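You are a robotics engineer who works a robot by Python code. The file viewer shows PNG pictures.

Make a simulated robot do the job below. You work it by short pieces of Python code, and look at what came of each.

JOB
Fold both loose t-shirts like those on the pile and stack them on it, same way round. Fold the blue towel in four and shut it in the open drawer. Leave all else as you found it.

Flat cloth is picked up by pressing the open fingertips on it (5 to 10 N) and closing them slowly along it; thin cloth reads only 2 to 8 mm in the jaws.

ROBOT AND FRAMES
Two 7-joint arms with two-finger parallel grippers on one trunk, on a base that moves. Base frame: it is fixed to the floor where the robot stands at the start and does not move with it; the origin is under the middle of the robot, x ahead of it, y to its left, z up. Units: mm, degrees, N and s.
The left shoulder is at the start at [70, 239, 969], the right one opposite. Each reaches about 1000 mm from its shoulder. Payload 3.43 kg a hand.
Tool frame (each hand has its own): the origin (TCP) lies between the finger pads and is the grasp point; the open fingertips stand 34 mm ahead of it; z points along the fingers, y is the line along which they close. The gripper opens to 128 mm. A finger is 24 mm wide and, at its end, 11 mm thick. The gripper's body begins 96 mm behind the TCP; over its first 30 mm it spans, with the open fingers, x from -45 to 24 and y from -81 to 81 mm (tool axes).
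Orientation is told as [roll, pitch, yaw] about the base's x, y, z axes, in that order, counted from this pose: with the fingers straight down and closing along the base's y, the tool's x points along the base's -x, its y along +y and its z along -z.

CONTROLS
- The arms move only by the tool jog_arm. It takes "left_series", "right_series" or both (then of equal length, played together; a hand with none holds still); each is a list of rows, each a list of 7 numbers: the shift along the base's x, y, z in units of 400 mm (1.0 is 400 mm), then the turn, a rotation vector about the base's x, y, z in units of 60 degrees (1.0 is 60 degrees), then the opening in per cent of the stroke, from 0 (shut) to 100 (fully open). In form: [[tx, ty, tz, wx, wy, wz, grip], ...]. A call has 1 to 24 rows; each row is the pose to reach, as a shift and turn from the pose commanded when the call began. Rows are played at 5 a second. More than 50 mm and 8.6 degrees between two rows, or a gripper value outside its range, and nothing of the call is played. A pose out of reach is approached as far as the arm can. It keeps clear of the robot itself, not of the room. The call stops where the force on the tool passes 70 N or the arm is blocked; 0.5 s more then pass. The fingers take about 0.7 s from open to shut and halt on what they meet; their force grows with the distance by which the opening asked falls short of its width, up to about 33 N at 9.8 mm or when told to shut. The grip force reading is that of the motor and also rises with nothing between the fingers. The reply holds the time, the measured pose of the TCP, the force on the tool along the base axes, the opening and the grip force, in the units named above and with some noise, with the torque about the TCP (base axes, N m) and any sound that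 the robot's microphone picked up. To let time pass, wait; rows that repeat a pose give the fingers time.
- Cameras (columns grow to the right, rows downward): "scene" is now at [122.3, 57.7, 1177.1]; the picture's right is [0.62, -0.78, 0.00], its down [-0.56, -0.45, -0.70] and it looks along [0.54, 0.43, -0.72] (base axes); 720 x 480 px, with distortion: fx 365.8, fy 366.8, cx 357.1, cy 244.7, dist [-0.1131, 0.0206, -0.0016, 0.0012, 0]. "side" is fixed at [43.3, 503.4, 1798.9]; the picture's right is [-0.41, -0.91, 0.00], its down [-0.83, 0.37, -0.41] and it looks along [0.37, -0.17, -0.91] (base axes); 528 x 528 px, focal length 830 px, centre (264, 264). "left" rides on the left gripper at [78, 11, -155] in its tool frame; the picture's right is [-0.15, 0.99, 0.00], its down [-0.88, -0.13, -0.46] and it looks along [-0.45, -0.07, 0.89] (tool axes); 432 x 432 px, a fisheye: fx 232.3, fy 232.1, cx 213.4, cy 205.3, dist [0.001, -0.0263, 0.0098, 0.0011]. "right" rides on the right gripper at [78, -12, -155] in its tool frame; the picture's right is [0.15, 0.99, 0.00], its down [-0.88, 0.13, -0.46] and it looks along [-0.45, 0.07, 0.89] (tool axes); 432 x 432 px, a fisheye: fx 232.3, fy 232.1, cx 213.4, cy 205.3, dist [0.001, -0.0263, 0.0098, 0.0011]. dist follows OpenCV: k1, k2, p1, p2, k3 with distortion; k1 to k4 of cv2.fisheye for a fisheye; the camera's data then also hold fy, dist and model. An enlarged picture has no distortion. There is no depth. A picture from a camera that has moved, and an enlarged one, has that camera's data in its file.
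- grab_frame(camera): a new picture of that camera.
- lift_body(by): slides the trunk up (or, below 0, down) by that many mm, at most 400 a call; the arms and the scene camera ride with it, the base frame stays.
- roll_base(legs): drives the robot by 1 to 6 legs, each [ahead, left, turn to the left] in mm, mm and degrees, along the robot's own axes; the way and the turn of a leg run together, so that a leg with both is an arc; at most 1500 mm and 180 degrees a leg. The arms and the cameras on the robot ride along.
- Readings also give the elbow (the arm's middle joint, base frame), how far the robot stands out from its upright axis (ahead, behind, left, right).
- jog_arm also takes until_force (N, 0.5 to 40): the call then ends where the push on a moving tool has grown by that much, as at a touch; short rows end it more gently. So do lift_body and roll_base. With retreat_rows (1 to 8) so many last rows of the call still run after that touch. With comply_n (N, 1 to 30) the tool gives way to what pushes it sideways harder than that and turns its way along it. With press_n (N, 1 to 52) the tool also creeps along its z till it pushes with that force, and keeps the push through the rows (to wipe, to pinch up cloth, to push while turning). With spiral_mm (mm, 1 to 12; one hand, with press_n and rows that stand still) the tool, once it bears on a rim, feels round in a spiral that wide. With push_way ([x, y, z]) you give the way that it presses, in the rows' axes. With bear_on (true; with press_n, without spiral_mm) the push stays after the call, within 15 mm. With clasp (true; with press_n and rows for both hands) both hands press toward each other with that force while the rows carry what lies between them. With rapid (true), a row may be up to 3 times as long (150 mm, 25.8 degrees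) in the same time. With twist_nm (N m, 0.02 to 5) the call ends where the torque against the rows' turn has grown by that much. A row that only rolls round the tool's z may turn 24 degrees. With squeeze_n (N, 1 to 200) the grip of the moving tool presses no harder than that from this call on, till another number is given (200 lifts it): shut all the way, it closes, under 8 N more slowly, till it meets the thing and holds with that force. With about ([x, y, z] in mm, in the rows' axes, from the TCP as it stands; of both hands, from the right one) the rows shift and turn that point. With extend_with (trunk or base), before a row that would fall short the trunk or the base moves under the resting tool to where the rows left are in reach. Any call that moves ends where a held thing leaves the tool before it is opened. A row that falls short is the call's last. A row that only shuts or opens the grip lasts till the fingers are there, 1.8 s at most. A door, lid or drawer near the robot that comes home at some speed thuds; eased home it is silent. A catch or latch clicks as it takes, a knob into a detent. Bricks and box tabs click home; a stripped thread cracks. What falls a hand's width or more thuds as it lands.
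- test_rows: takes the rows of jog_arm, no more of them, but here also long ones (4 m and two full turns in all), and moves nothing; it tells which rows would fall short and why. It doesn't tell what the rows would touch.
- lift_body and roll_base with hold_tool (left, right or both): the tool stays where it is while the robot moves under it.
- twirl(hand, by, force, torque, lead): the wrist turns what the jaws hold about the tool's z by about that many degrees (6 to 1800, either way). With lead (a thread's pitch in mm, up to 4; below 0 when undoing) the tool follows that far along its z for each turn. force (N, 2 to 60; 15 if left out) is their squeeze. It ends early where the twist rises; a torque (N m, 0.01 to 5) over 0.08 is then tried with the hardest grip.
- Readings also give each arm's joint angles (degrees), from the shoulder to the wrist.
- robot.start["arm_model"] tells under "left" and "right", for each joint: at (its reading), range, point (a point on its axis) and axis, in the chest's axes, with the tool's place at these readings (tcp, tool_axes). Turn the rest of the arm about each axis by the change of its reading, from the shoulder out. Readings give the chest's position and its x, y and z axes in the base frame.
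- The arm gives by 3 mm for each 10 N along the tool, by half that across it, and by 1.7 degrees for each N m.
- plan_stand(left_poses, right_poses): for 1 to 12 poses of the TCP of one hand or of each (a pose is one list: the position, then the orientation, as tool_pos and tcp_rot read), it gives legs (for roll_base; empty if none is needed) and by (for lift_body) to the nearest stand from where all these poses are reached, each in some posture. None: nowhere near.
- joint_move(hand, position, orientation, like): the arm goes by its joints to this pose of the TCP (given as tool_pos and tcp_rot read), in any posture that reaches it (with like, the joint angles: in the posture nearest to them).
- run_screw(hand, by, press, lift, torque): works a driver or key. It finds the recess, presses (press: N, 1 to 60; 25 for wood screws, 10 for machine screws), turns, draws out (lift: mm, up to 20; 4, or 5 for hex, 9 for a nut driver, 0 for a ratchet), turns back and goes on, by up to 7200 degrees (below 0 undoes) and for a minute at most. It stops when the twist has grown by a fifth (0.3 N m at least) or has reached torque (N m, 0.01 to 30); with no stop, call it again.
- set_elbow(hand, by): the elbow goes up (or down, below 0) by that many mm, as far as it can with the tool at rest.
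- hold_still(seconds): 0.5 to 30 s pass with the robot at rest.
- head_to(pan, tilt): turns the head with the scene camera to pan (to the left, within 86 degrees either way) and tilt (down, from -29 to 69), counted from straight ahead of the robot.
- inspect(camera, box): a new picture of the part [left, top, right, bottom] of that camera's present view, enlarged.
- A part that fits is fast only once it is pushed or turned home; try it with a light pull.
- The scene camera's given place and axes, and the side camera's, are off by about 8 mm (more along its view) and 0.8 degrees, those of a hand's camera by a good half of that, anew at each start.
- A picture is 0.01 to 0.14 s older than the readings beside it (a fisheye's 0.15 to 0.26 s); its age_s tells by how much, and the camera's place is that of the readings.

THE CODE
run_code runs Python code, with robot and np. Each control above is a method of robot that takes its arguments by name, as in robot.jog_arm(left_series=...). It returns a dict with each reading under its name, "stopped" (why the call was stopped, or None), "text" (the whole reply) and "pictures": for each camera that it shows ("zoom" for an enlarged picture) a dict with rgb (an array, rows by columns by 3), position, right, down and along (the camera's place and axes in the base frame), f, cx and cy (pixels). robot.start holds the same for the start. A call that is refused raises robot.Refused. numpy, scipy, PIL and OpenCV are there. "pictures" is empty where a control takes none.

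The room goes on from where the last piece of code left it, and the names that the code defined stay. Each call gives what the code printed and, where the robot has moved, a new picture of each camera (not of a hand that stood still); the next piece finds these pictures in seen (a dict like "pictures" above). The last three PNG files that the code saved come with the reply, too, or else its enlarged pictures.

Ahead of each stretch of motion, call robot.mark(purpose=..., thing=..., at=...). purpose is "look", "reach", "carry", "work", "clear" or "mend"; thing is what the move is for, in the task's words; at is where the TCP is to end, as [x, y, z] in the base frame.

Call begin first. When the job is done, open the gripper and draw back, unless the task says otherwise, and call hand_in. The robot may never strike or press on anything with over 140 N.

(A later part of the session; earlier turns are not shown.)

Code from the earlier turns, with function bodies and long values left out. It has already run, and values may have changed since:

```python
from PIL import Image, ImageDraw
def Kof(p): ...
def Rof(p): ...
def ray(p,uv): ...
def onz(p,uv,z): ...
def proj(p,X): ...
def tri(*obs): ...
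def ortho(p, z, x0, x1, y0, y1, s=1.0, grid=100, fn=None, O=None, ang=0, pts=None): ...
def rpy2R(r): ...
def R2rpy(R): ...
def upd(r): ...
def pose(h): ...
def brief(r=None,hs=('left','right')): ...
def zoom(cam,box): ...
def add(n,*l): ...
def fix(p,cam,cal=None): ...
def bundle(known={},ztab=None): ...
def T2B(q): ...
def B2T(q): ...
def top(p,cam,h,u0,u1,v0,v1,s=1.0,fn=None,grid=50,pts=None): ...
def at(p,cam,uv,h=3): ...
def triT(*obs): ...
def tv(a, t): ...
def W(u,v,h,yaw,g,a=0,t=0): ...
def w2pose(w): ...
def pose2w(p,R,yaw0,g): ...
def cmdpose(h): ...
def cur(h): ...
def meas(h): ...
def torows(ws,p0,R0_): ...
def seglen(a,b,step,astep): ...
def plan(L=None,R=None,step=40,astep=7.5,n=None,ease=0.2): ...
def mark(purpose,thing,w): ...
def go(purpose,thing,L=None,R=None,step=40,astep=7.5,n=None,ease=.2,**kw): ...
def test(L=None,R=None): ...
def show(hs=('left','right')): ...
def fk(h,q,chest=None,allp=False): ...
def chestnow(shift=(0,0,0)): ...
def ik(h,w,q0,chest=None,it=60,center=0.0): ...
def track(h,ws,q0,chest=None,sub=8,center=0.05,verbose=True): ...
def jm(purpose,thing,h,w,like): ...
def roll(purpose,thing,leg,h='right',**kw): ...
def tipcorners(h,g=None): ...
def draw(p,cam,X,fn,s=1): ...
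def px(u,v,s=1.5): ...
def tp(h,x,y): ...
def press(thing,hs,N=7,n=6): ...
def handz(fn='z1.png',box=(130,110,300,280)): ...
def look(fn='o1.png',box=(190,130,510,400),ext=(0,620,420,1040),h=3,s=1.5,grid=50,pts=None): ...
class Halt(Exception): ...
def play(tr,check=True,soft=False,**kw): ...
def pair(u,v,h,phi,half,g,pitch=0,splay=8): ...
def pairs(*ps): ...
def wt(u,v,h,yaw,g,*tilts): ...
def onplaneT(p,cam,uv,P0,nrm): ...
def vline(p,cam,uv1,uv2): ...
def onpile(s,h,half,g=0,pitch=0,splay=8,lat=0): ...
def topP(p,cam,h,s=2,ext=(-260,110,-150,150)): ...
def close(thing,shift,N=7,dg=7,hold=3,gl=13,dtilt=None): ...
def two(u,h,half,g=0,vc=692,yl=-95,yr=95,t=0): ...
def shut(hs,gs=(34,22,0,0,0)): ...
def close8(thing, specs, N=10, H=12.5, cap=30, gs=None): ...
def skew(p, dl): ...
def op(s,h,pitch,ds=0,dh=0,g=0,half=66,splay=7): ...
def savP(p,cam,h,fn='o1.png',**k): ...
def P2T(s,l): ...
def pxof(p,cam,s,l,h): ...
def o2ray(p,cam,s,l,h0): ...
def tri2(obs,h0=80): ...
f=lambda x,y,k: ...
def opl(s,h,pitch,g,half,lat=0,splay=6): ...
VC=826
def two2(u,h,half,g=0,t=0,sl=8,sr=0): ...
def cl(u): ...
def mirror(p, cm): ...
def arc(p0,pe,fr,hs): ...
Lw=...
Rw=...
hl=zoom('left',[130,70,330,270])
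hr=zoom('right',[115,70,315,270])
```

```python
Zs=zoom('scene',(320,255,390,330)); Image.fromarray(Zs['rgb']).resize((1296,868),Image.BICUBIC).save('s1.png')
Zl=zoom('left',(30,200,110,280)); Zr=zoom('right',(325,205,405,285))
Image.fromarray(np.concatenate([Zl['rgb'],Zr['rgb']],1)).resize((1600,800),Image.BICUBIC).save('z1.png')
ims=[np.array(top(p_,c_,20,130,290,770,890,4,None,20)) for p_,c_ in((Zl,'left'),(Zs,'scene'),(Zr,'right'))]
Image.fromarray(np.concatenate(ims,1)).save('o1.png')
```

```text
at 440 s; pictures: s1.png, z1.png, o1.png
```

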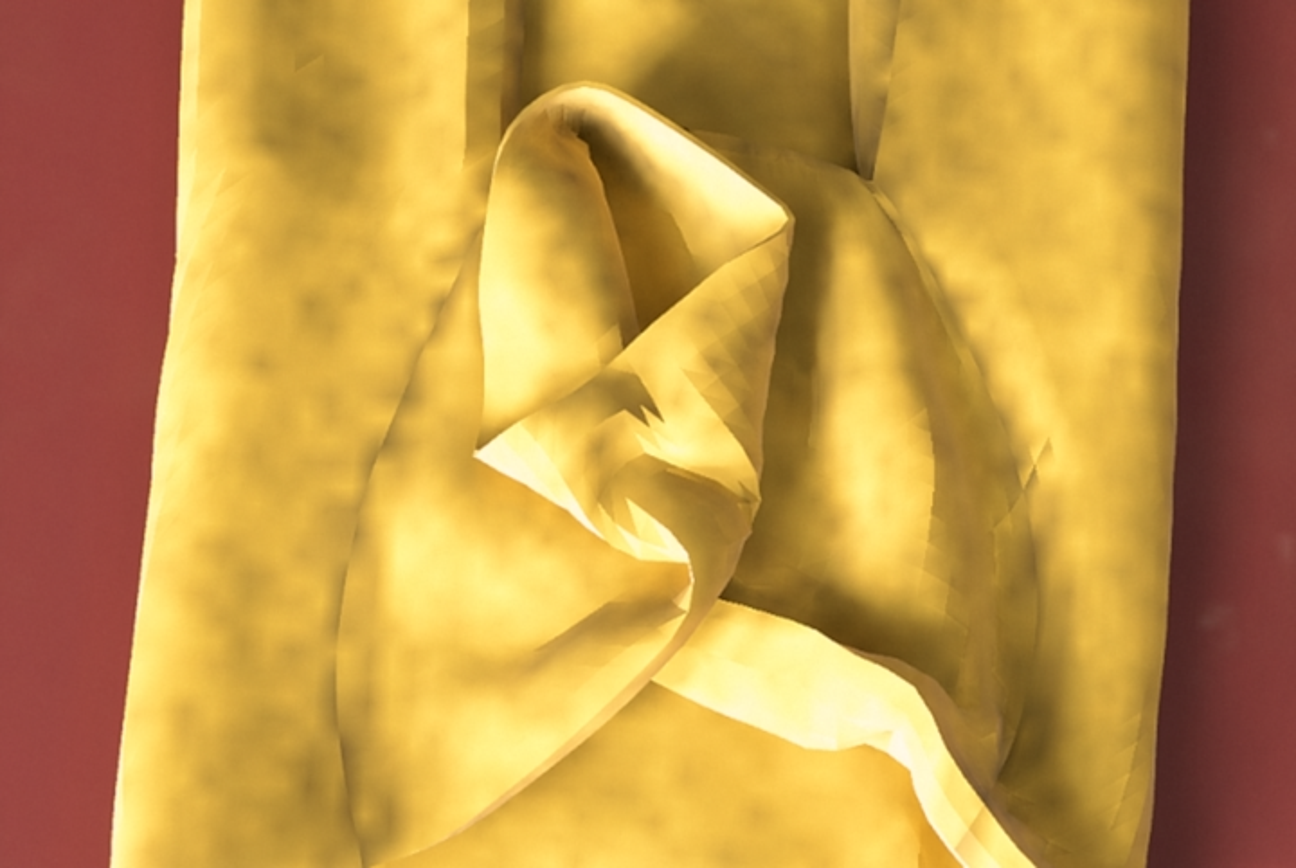

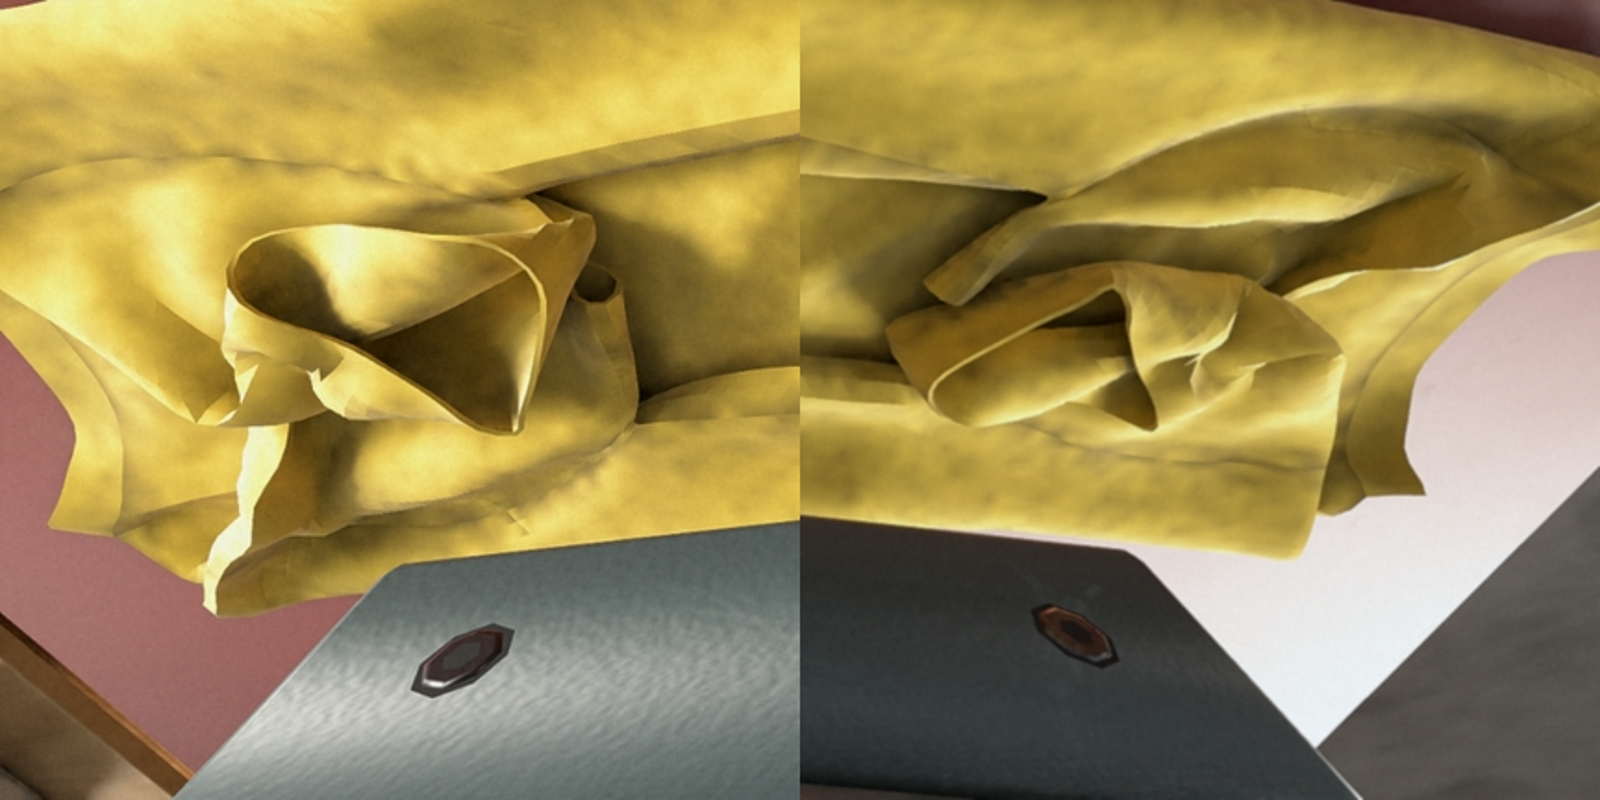

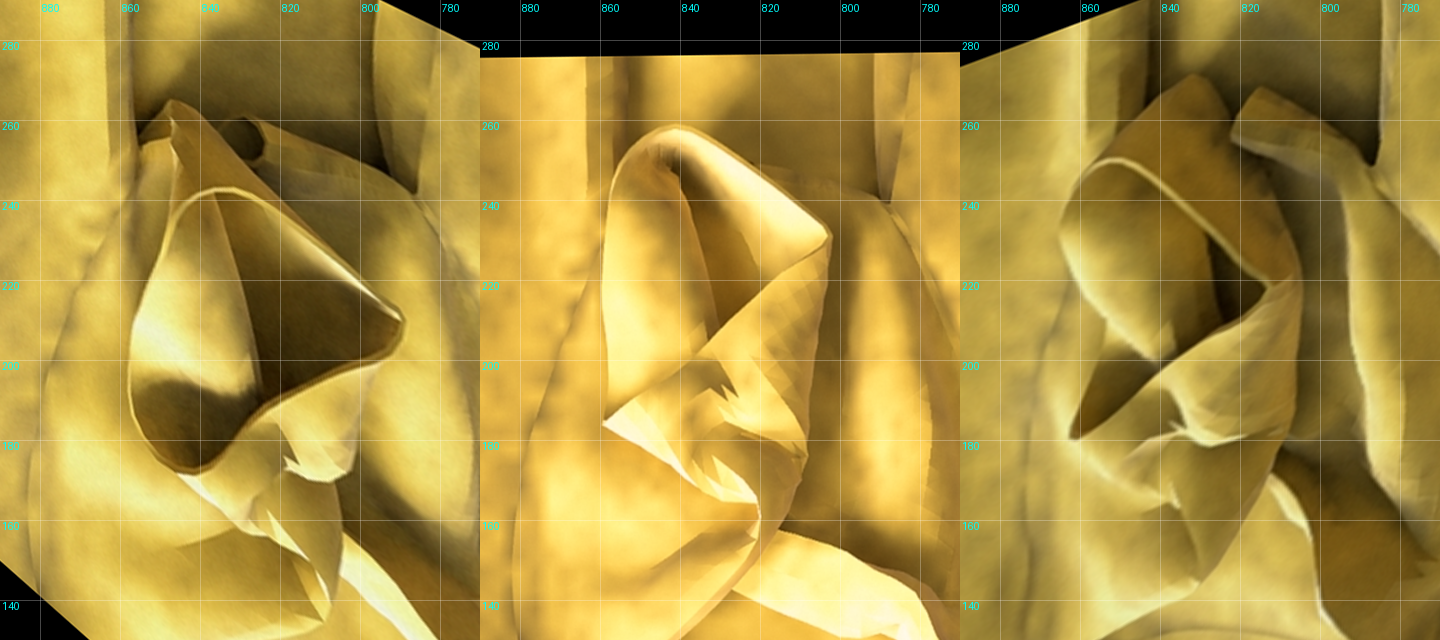

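```python
go('work','yellow t-shirt',R=[W(350,745,105,130,52),W(228,825,70,172,68),W(218,834,42,177,68),W(218,834,18,177,68)],step=36)
w=cur('right'); rows=[]
for g in (56,44,32,20,10,0,0):
    x=w.copy(); x[6]=g; x[1]=w[1]-(68-max(g,6))*0.42; x[2]=18+(68-g)*0.02; rows.append(x)
play({'right':np.array(rows)},check=False); show()
zr=zoom('right',(110,60,330,280)); Image.fromarray(zr['rgb']).resize((864,864),Image.BICUBIC).save('z1.png')
```

```text
left [473.  894.3  83.9 -93.3  -5.3   0.3  35. ] F [ 0.8 -0.1 -0.1] gf 0.1 q [  87   14 -117   70  101  -58  -42] elb [ 265. 1142.  503.]
right [218.7 807.1  18.8 176.5  -0.3  -0.1   3.8] F [-0.6  0.4  0.7] gf 3.5 q [  78   14 -118  110   66  -67  -72] elb [260. 507. 435.]
t 445.5 chest [-216.4  820.4  543.9]
at 446 s; pictures: scene, right, side, z1.png
```

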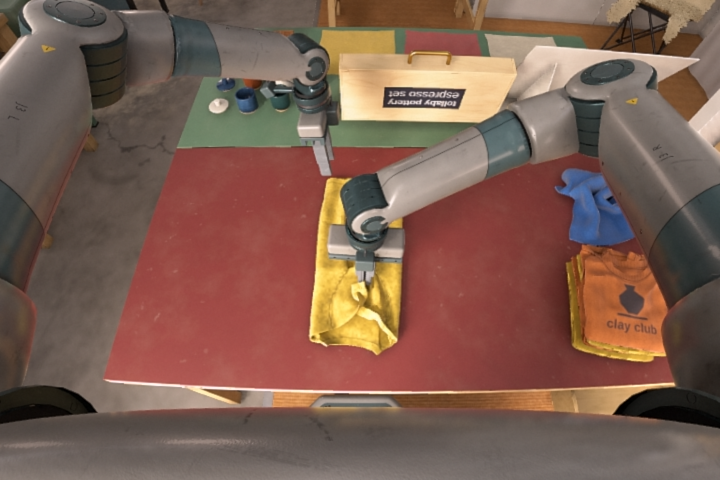

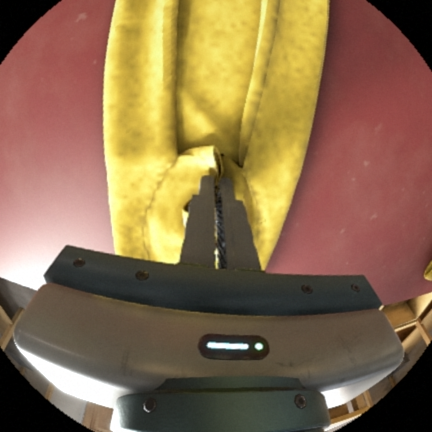

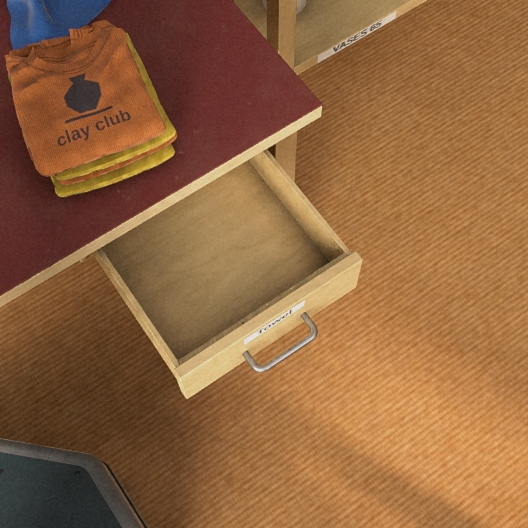

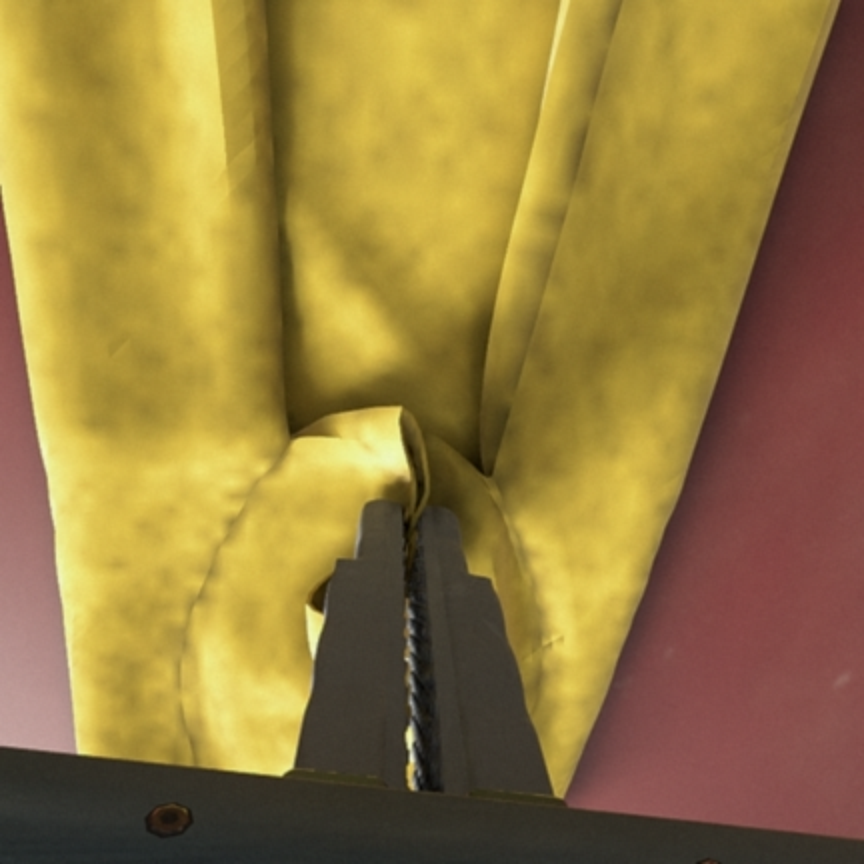

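```python
go('work','yellow t-shirt',R=[W(219,797,30,165,0,80,8),W(220,782,27,150,0,62,16),W(221,780,21,146,0,58,20)],step=14); show()
zr=zoom('right',(70,20,350,300)); zs=zoom('scene',(295,165,420,365))
a_=np.array(top(zs,'scene',8,50,520,690,950,2,None,20)); b_=np.array(top(zr,'right',8,50,520,690,950,2,None,20))
Image.fromarray(np.concatenate([a_,b_],1)).save('o1.png')
```

```text
left [473.  893.7  83.9 -93.3  -5.3   0.3  35. ] F [-0.2 -0.4  0.1] gf 0.1 q [  87   14 -117   70  101  -58  -42] elb [ 265. 1142.  502.]
right [221.6 779.2  20.  145.5  16.7 -10.6   3.5] F [-1.3 -0.5  1.3] gf 3.1 q [  67   32 -111  123   39  -61  -40] elb [196. 383. 380.]
t 448.1 chest [-216.8  819.6  543.6]
at 448 s; pictures: scene, right, side, o1.png
```

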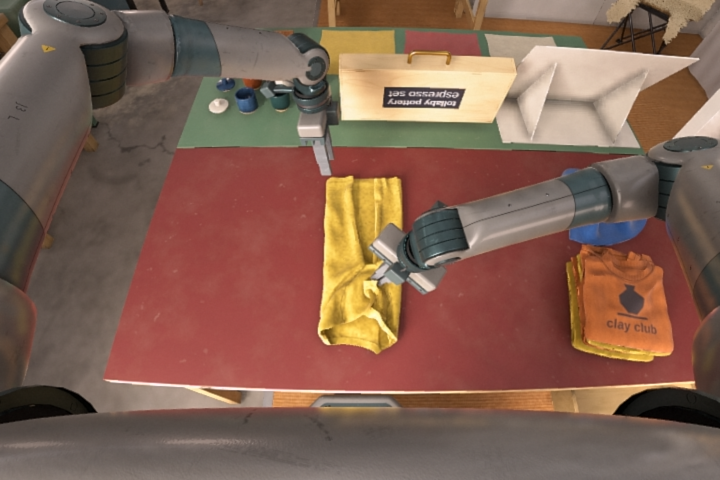

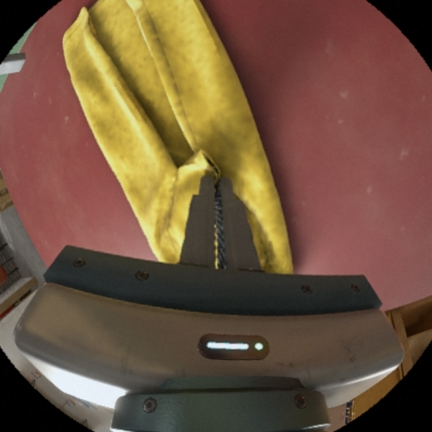

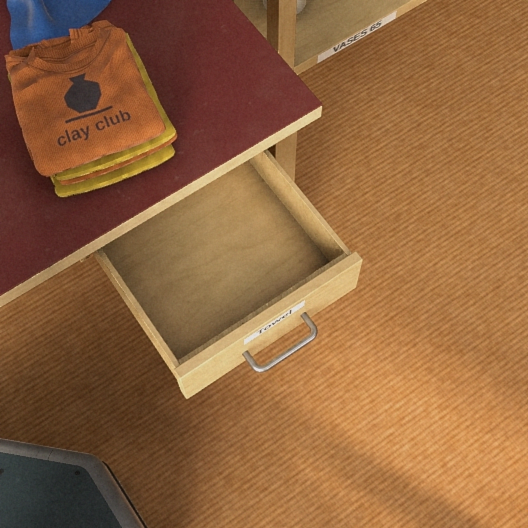

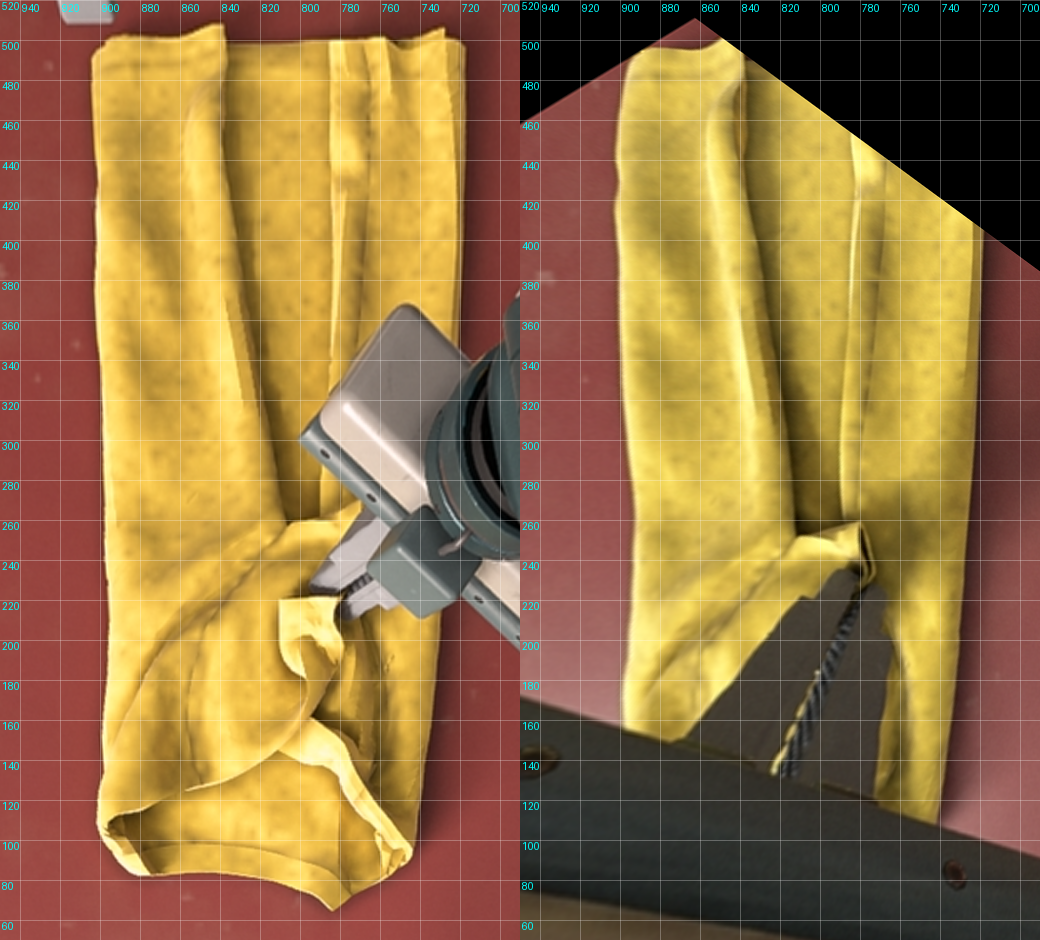

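```python
go('work','yellow t-shirt',R=[W(216,790,27,148,0,58,20),W(213,799,22,150,0,58,20),W(213,799,22,150,16,58,20),W(203,785,25,148,18,58,18),W(190,766,29,146,18,58,14),W(215,745,75,135,26,70,8),W(380,725,110,105,34,90,5),W(474,725,85,88,34,90,5)],step=26); show()
z=look(box=(240,140,470,380),ext=(40,540,660,980),s=2,grid=20,h=7)
Zl=zoom('left',(0,150,150,300)); Zr=zoom('right',(285,150,432,297))
Image.fromarray(np.concatenate([Zl['rgb'],Zr['rgb']],1)).resize((1600,800),Image.BICUBIC).save('z1.png')
```

```text
left [473.5 894.2  84.  -93.3  -5.3   0.3  35. ] F [0.  0.1 0.1] gf 0.0 q [  87   14 -117   70  101  -58  -42] elb [ 264. 1143.  503.]
right [474.3 724.3  83.9  87.7   4.7   0.4  33. ] F [-0.7 -0.2  0.6] gf 0.1 q [ 77  21 -97  72  85 -72 -35] elb [251. 461. 443.]
t 452.8 chest [-215.8  820.   543.8]
at 453 s; pictures: scene, right, side, o1.png, z1.png
```

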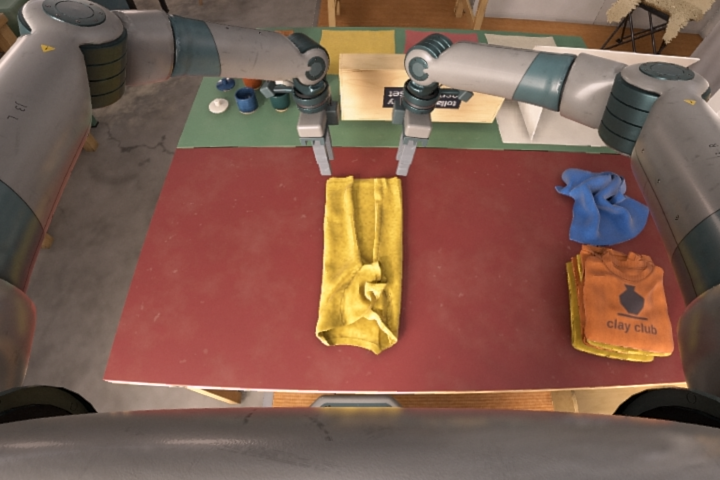

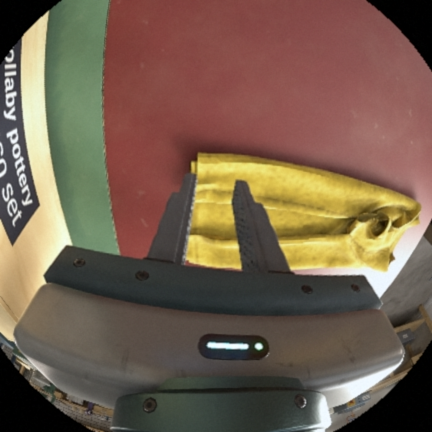

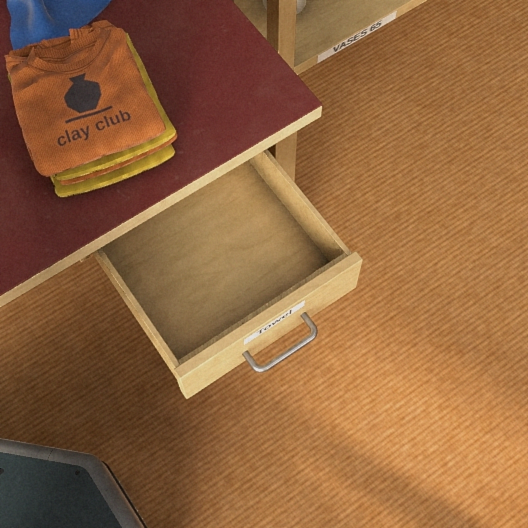

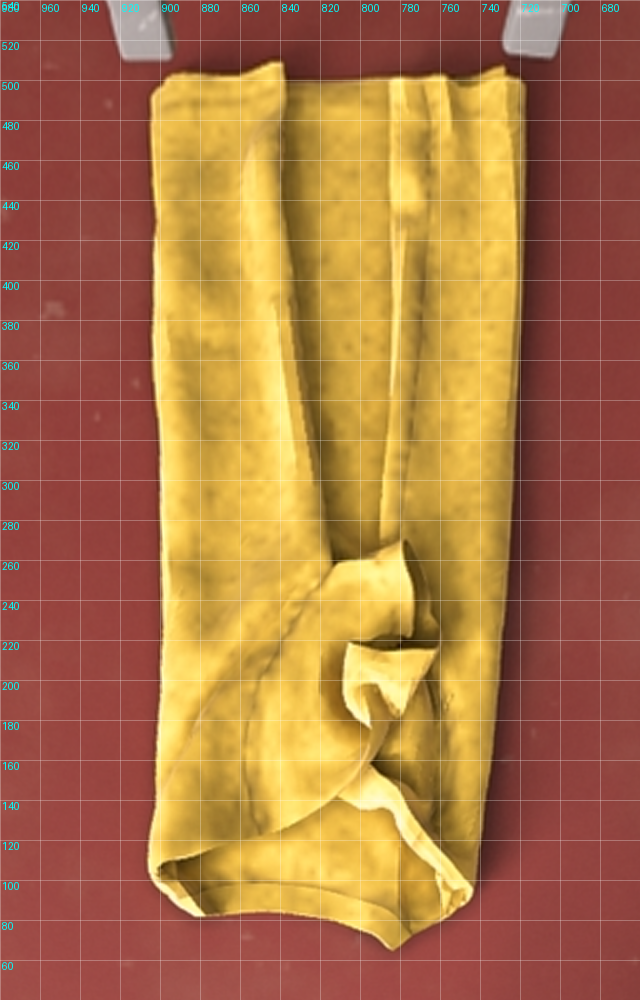

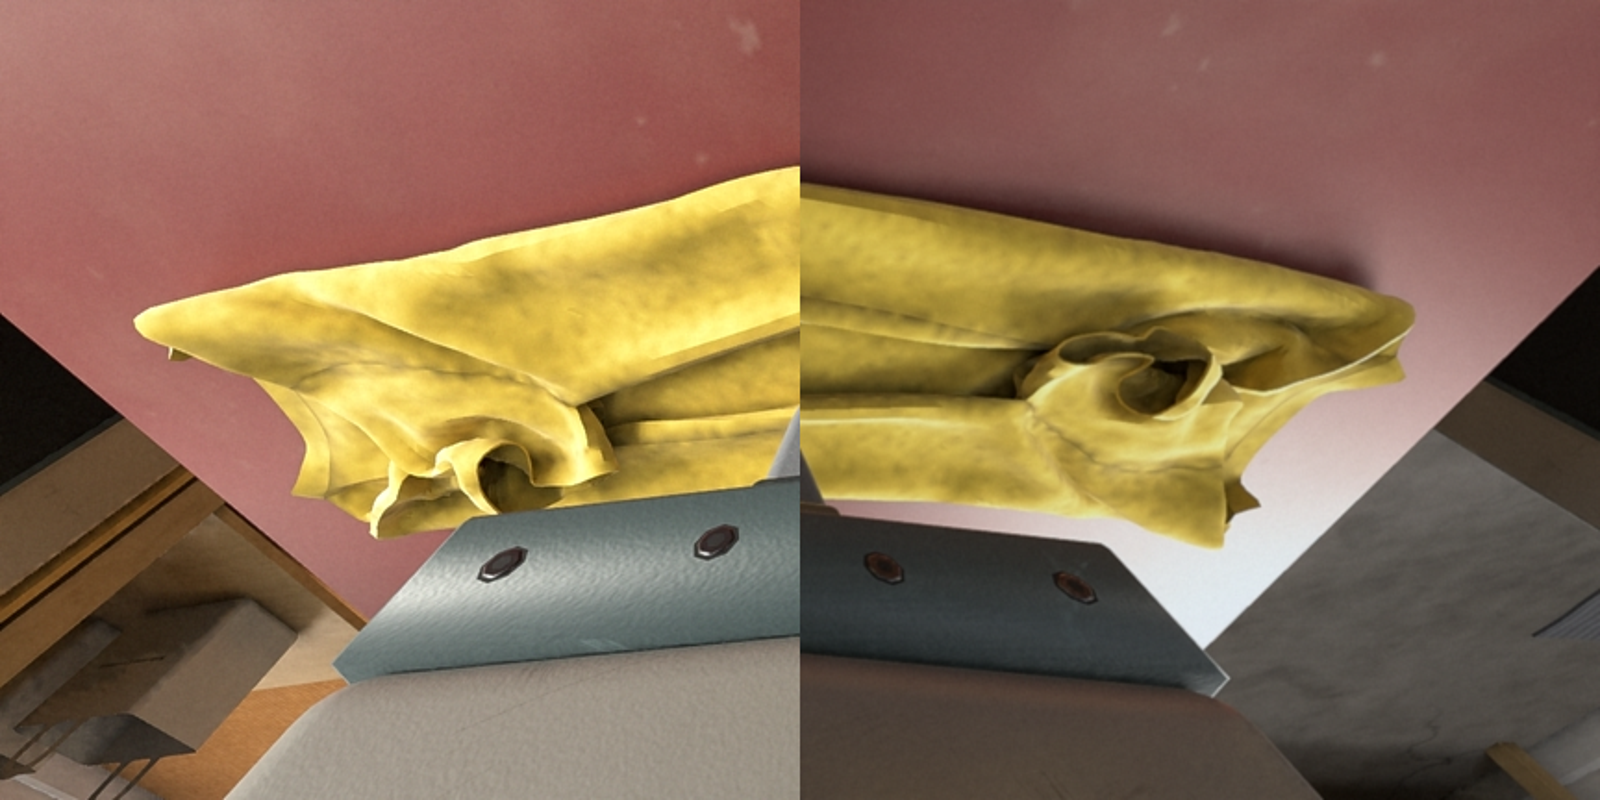

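```python
Zs=zoom('scene',(345,255,400,315)); Image.fromarray(Zs['rgb']).resize((1080,723),Image.BICUBIC).save('s1.png')
Zl=zoom('left',(55,215,115,275)); Zr=zoom('right',(345,200,405,260))
ims=[np.array(top(p_,c_,35,130,290,740,860,4,None,20)) for p_,c_ in((Zl,'left'),(Zs,'scene'),(Zr,'right'))]
Image.fromarray(np.concatenate(ims,1)).save('o1.png')
```

```text
at 453 s; pictures: s1.png, o1.png
```

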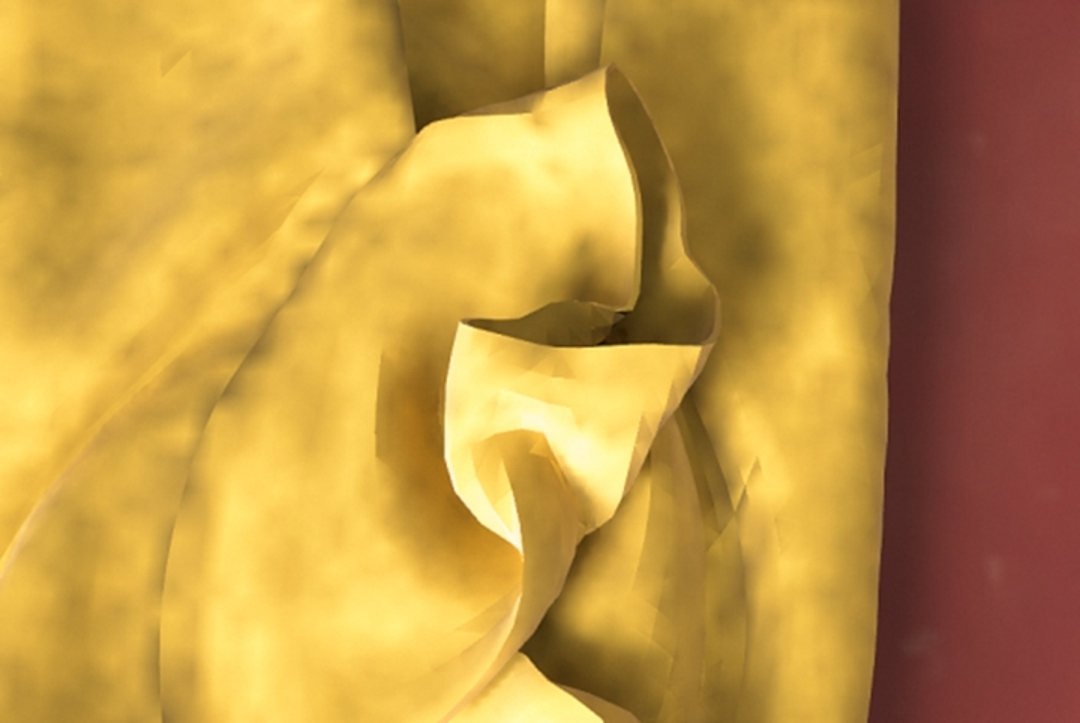

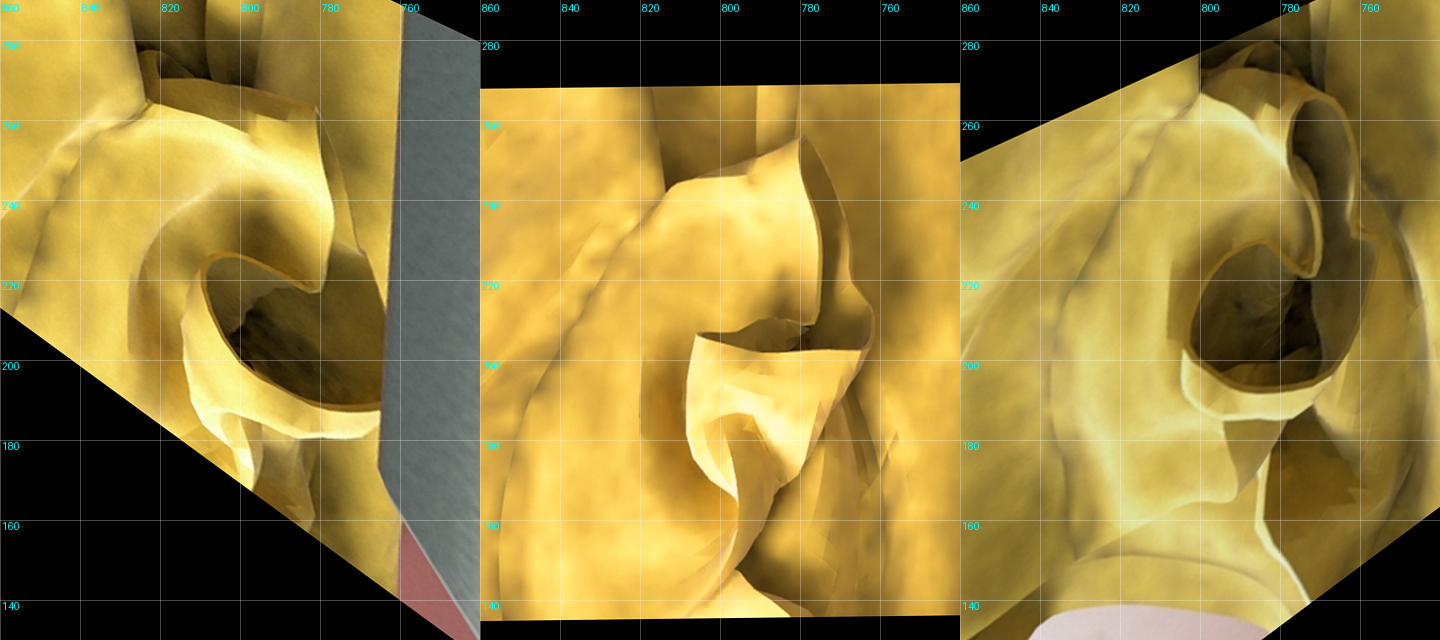

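```python
Lw=[wt(491,875,42,-92,36,(-90,5),(180,3)),wt(492,872,13,-92,36,(-90,5),(180,5))]
Rw=[wt(491,745,42,88,36,(90,5),(180,3)),wt(492,749,13,88,36,(90,5),(180,5))]
go('reach','yellow t-shirt',L=Lw,R=Rw,step=25)
press('yellow t-shirt',('left','right'),N=8,n=5); show()
handz('z1.png',(140,100,300,260))
```

```text
left [490.8 870.9   4.  -92.1  -5.1   5.1  34.8] F [-0.3  1.9  8. ] gf 0.1 q [  76    3 -114   42  106  -64  -57] elb [ 256. 1060.  419.]
right [491.6 749.3   3.9  87.6   4.7   5.2  35.5] F [-2.  -2.  10.2] gf 0.1 q [ 70  10 -95  46  88 -71 -50] elb [251. 548. 388.]
t 455.6 chest [-218.4  820.1  543.6]
at 456 s; pictures: scene, right, left, side, z1.png
```

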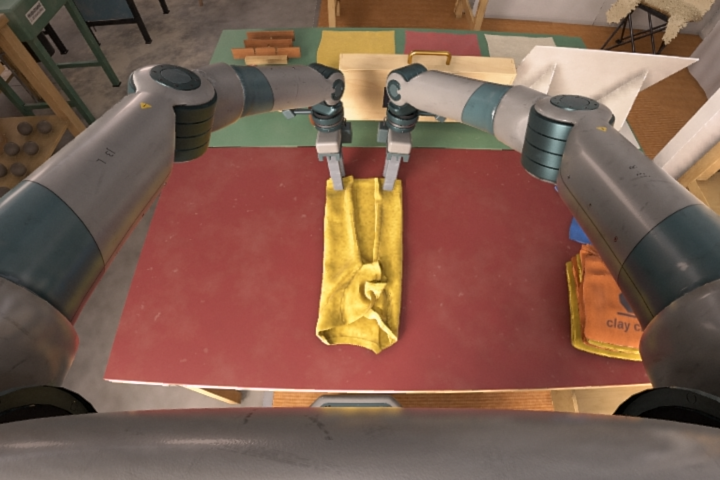

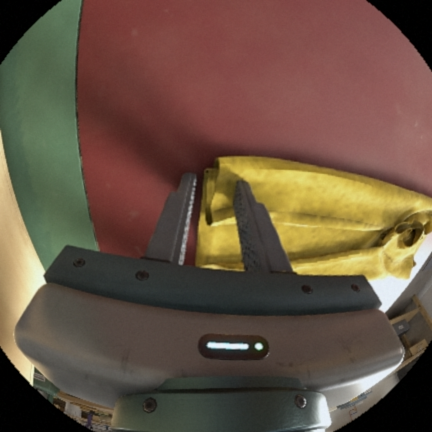

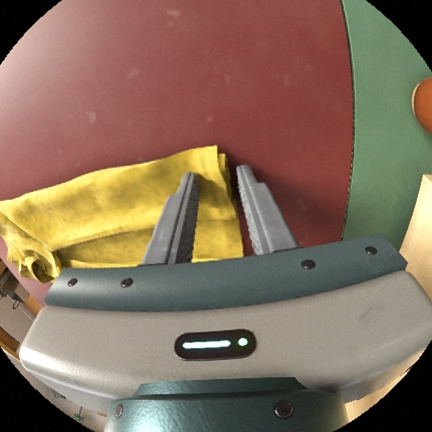

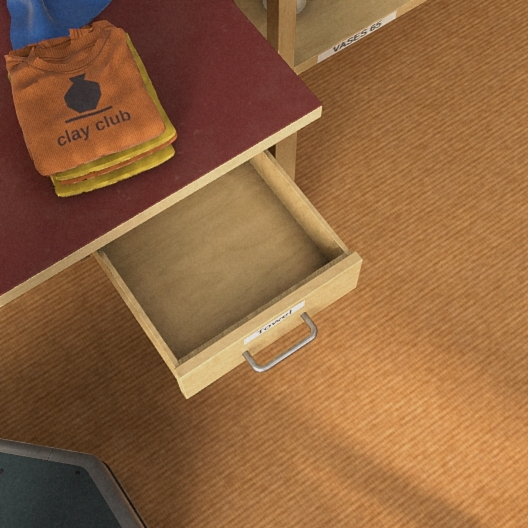

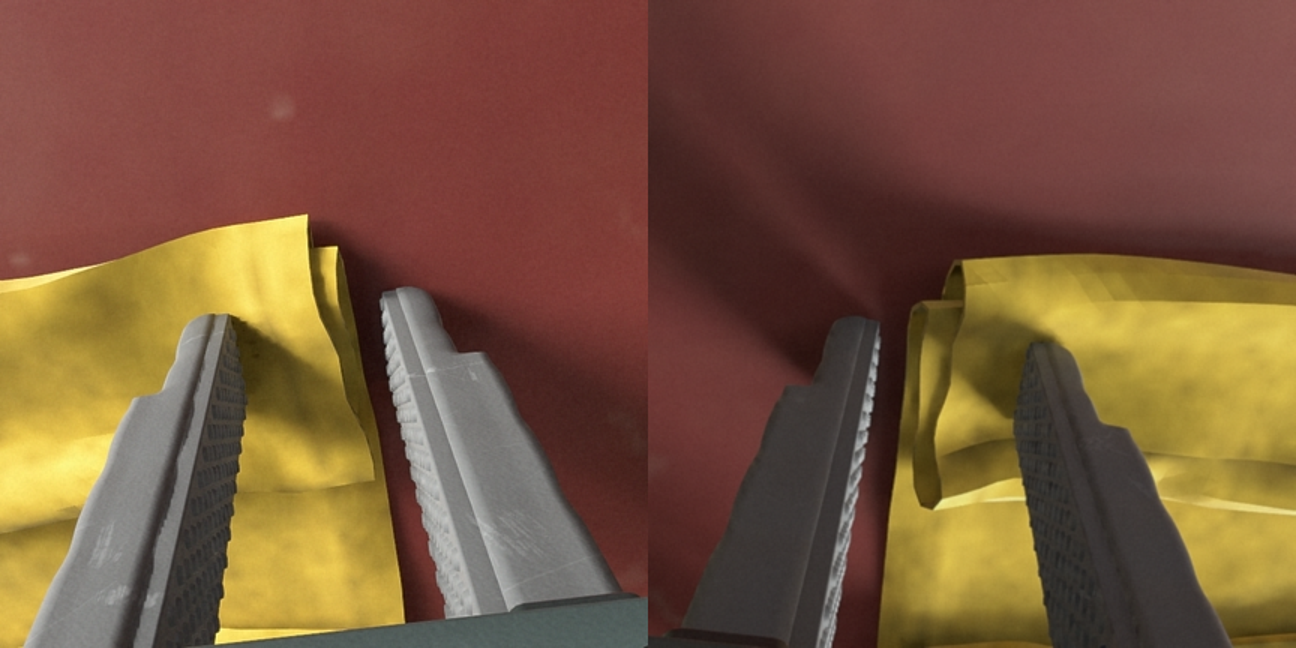

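```python
close('yellow t-shirt',{'left':(-13,0),'right':(-13,0)},N=8,hold=1,dtilt={'left':tv(180,6),'right':tv(180,6)}); show()
def yp(u,h,pitch,g=0,half=61,splay=5): return pair(u,810+(500-u)*0.035,h,88,half,g,pitch,splay)
go('work','yellow t-shirt',**pairs(yp(473,16,9),yp(440,70,5)),step=30); show()
handz('z1.png',(100,60,330,290)); z=zoom('scene',(310,150,420,260)); Image.fromarray(z['rgb']).save('s1.png')
```

```text
left [479.2 870.    4.4 -92.2  -5.2  11.3   6.2] F [ 2.1 -0.   7.2] gf 8.0 q [  74    0 -111   32  110  -72  -64] elb [ 252. 1033.  406.]
right [480.7 750.1   4.4  87.7   4.7  10.9   4.8] F [ 1.6 -1.4  6.6] gf 3.9 q [ 69   6 -93  39  91 -77 -55] elb [251. 572. 385.]
t 457.2 chest [-216.9  819.8  543.3]
left [440.3 873.8  69.3 -92.   -5.1   5.3   5.8] F [ 0.5 -0.2  0.4] gf 6.6 q [  85   13 -116   70  102  -62  -39] elb [ 265. 1131.  486.]
right [436.2 750.1  69.2  88.    5.3   5.3   4.5] F [-0.2 -0.6 -0.2] gf 3.9 q [ 74  20 -94  74  85 -75 -33] elb [248. 471. 421.]
t 458.8 chest [-215.7  820.   543.7]
at 459 s; pictures: scene, right, left, side, z1.png, s1.png
```

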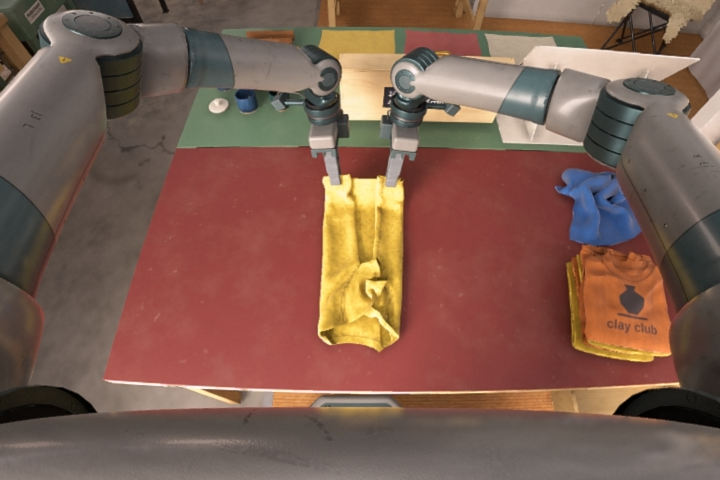

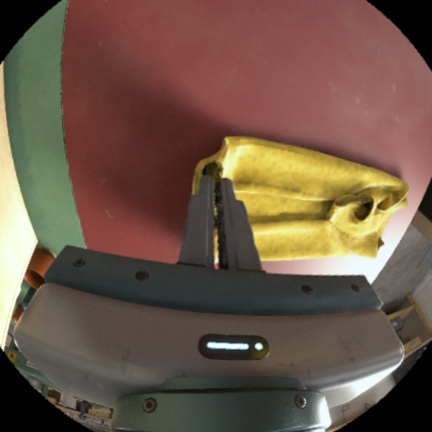

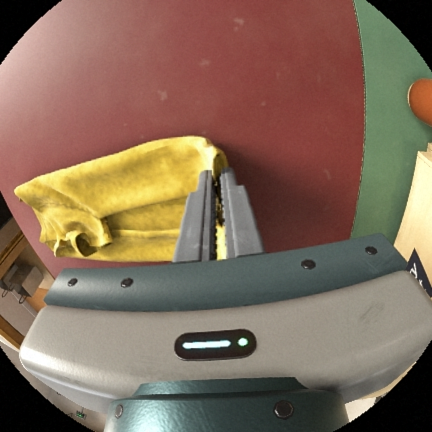

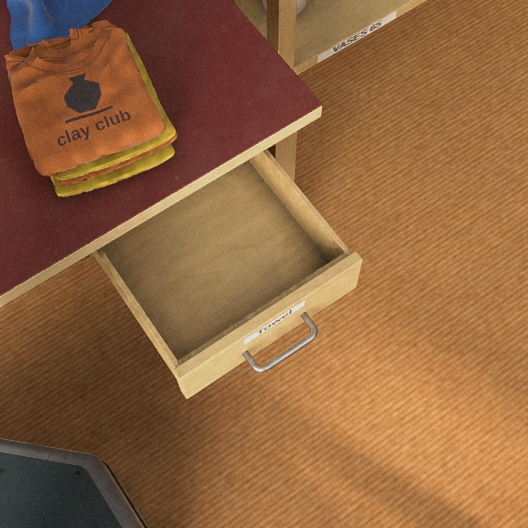

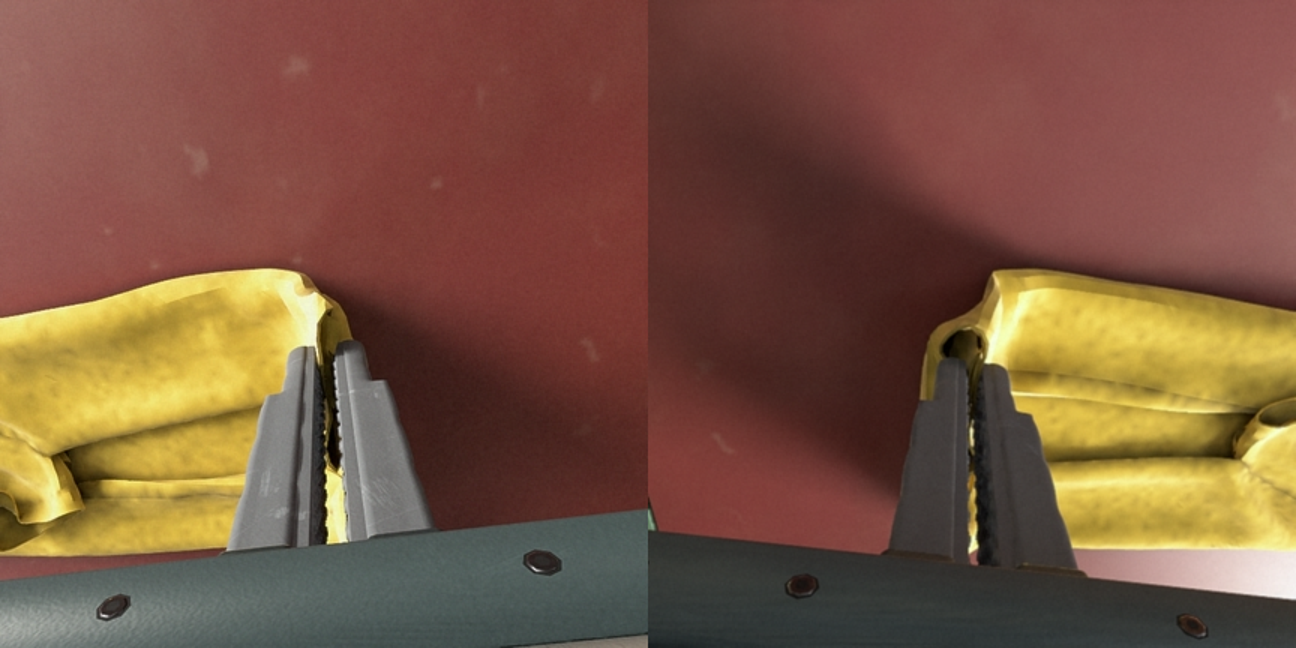

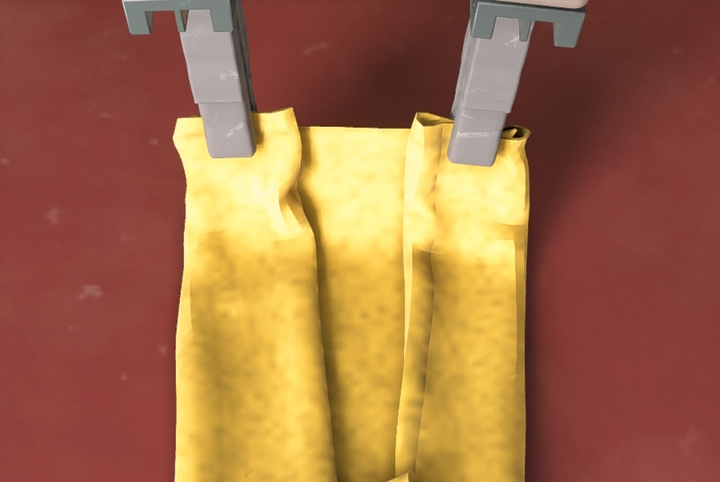

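```python
go('work','yellow t-shirt',**pairs(yp(355,128,0),yp(270,135,-2),yp(185,103,-5),yp(138,60,-8),yp(122,30,-10)),step=34); show()
z=look(box=(270,220,440,380),ext=(40,340,680,960),s=3,grid=20,h=15); handz('z1.png',(100,60,330,290))
```

```text
left [123.4 883.6  30.9 -91.9  -5.1  -9.6   5.8] F [ 0.5 -0.2  0.4] gf 6.5 q [  76   18 -129  134   38  -73   39] elb [ 243. 1170.  423.]
right [117.3 761.4  29.4  88.3   4.8  -9.8   4.8] F [-0.6  0.1  1.2] gf 3.8 q [  60   26 -111  135   36  -87   28] elb [192. 427. 330.]
t 462.3 chest [-218.   819.9  543.7]
at 463 s; pictures: scene, right, left, side, o1.png, z1.png
```

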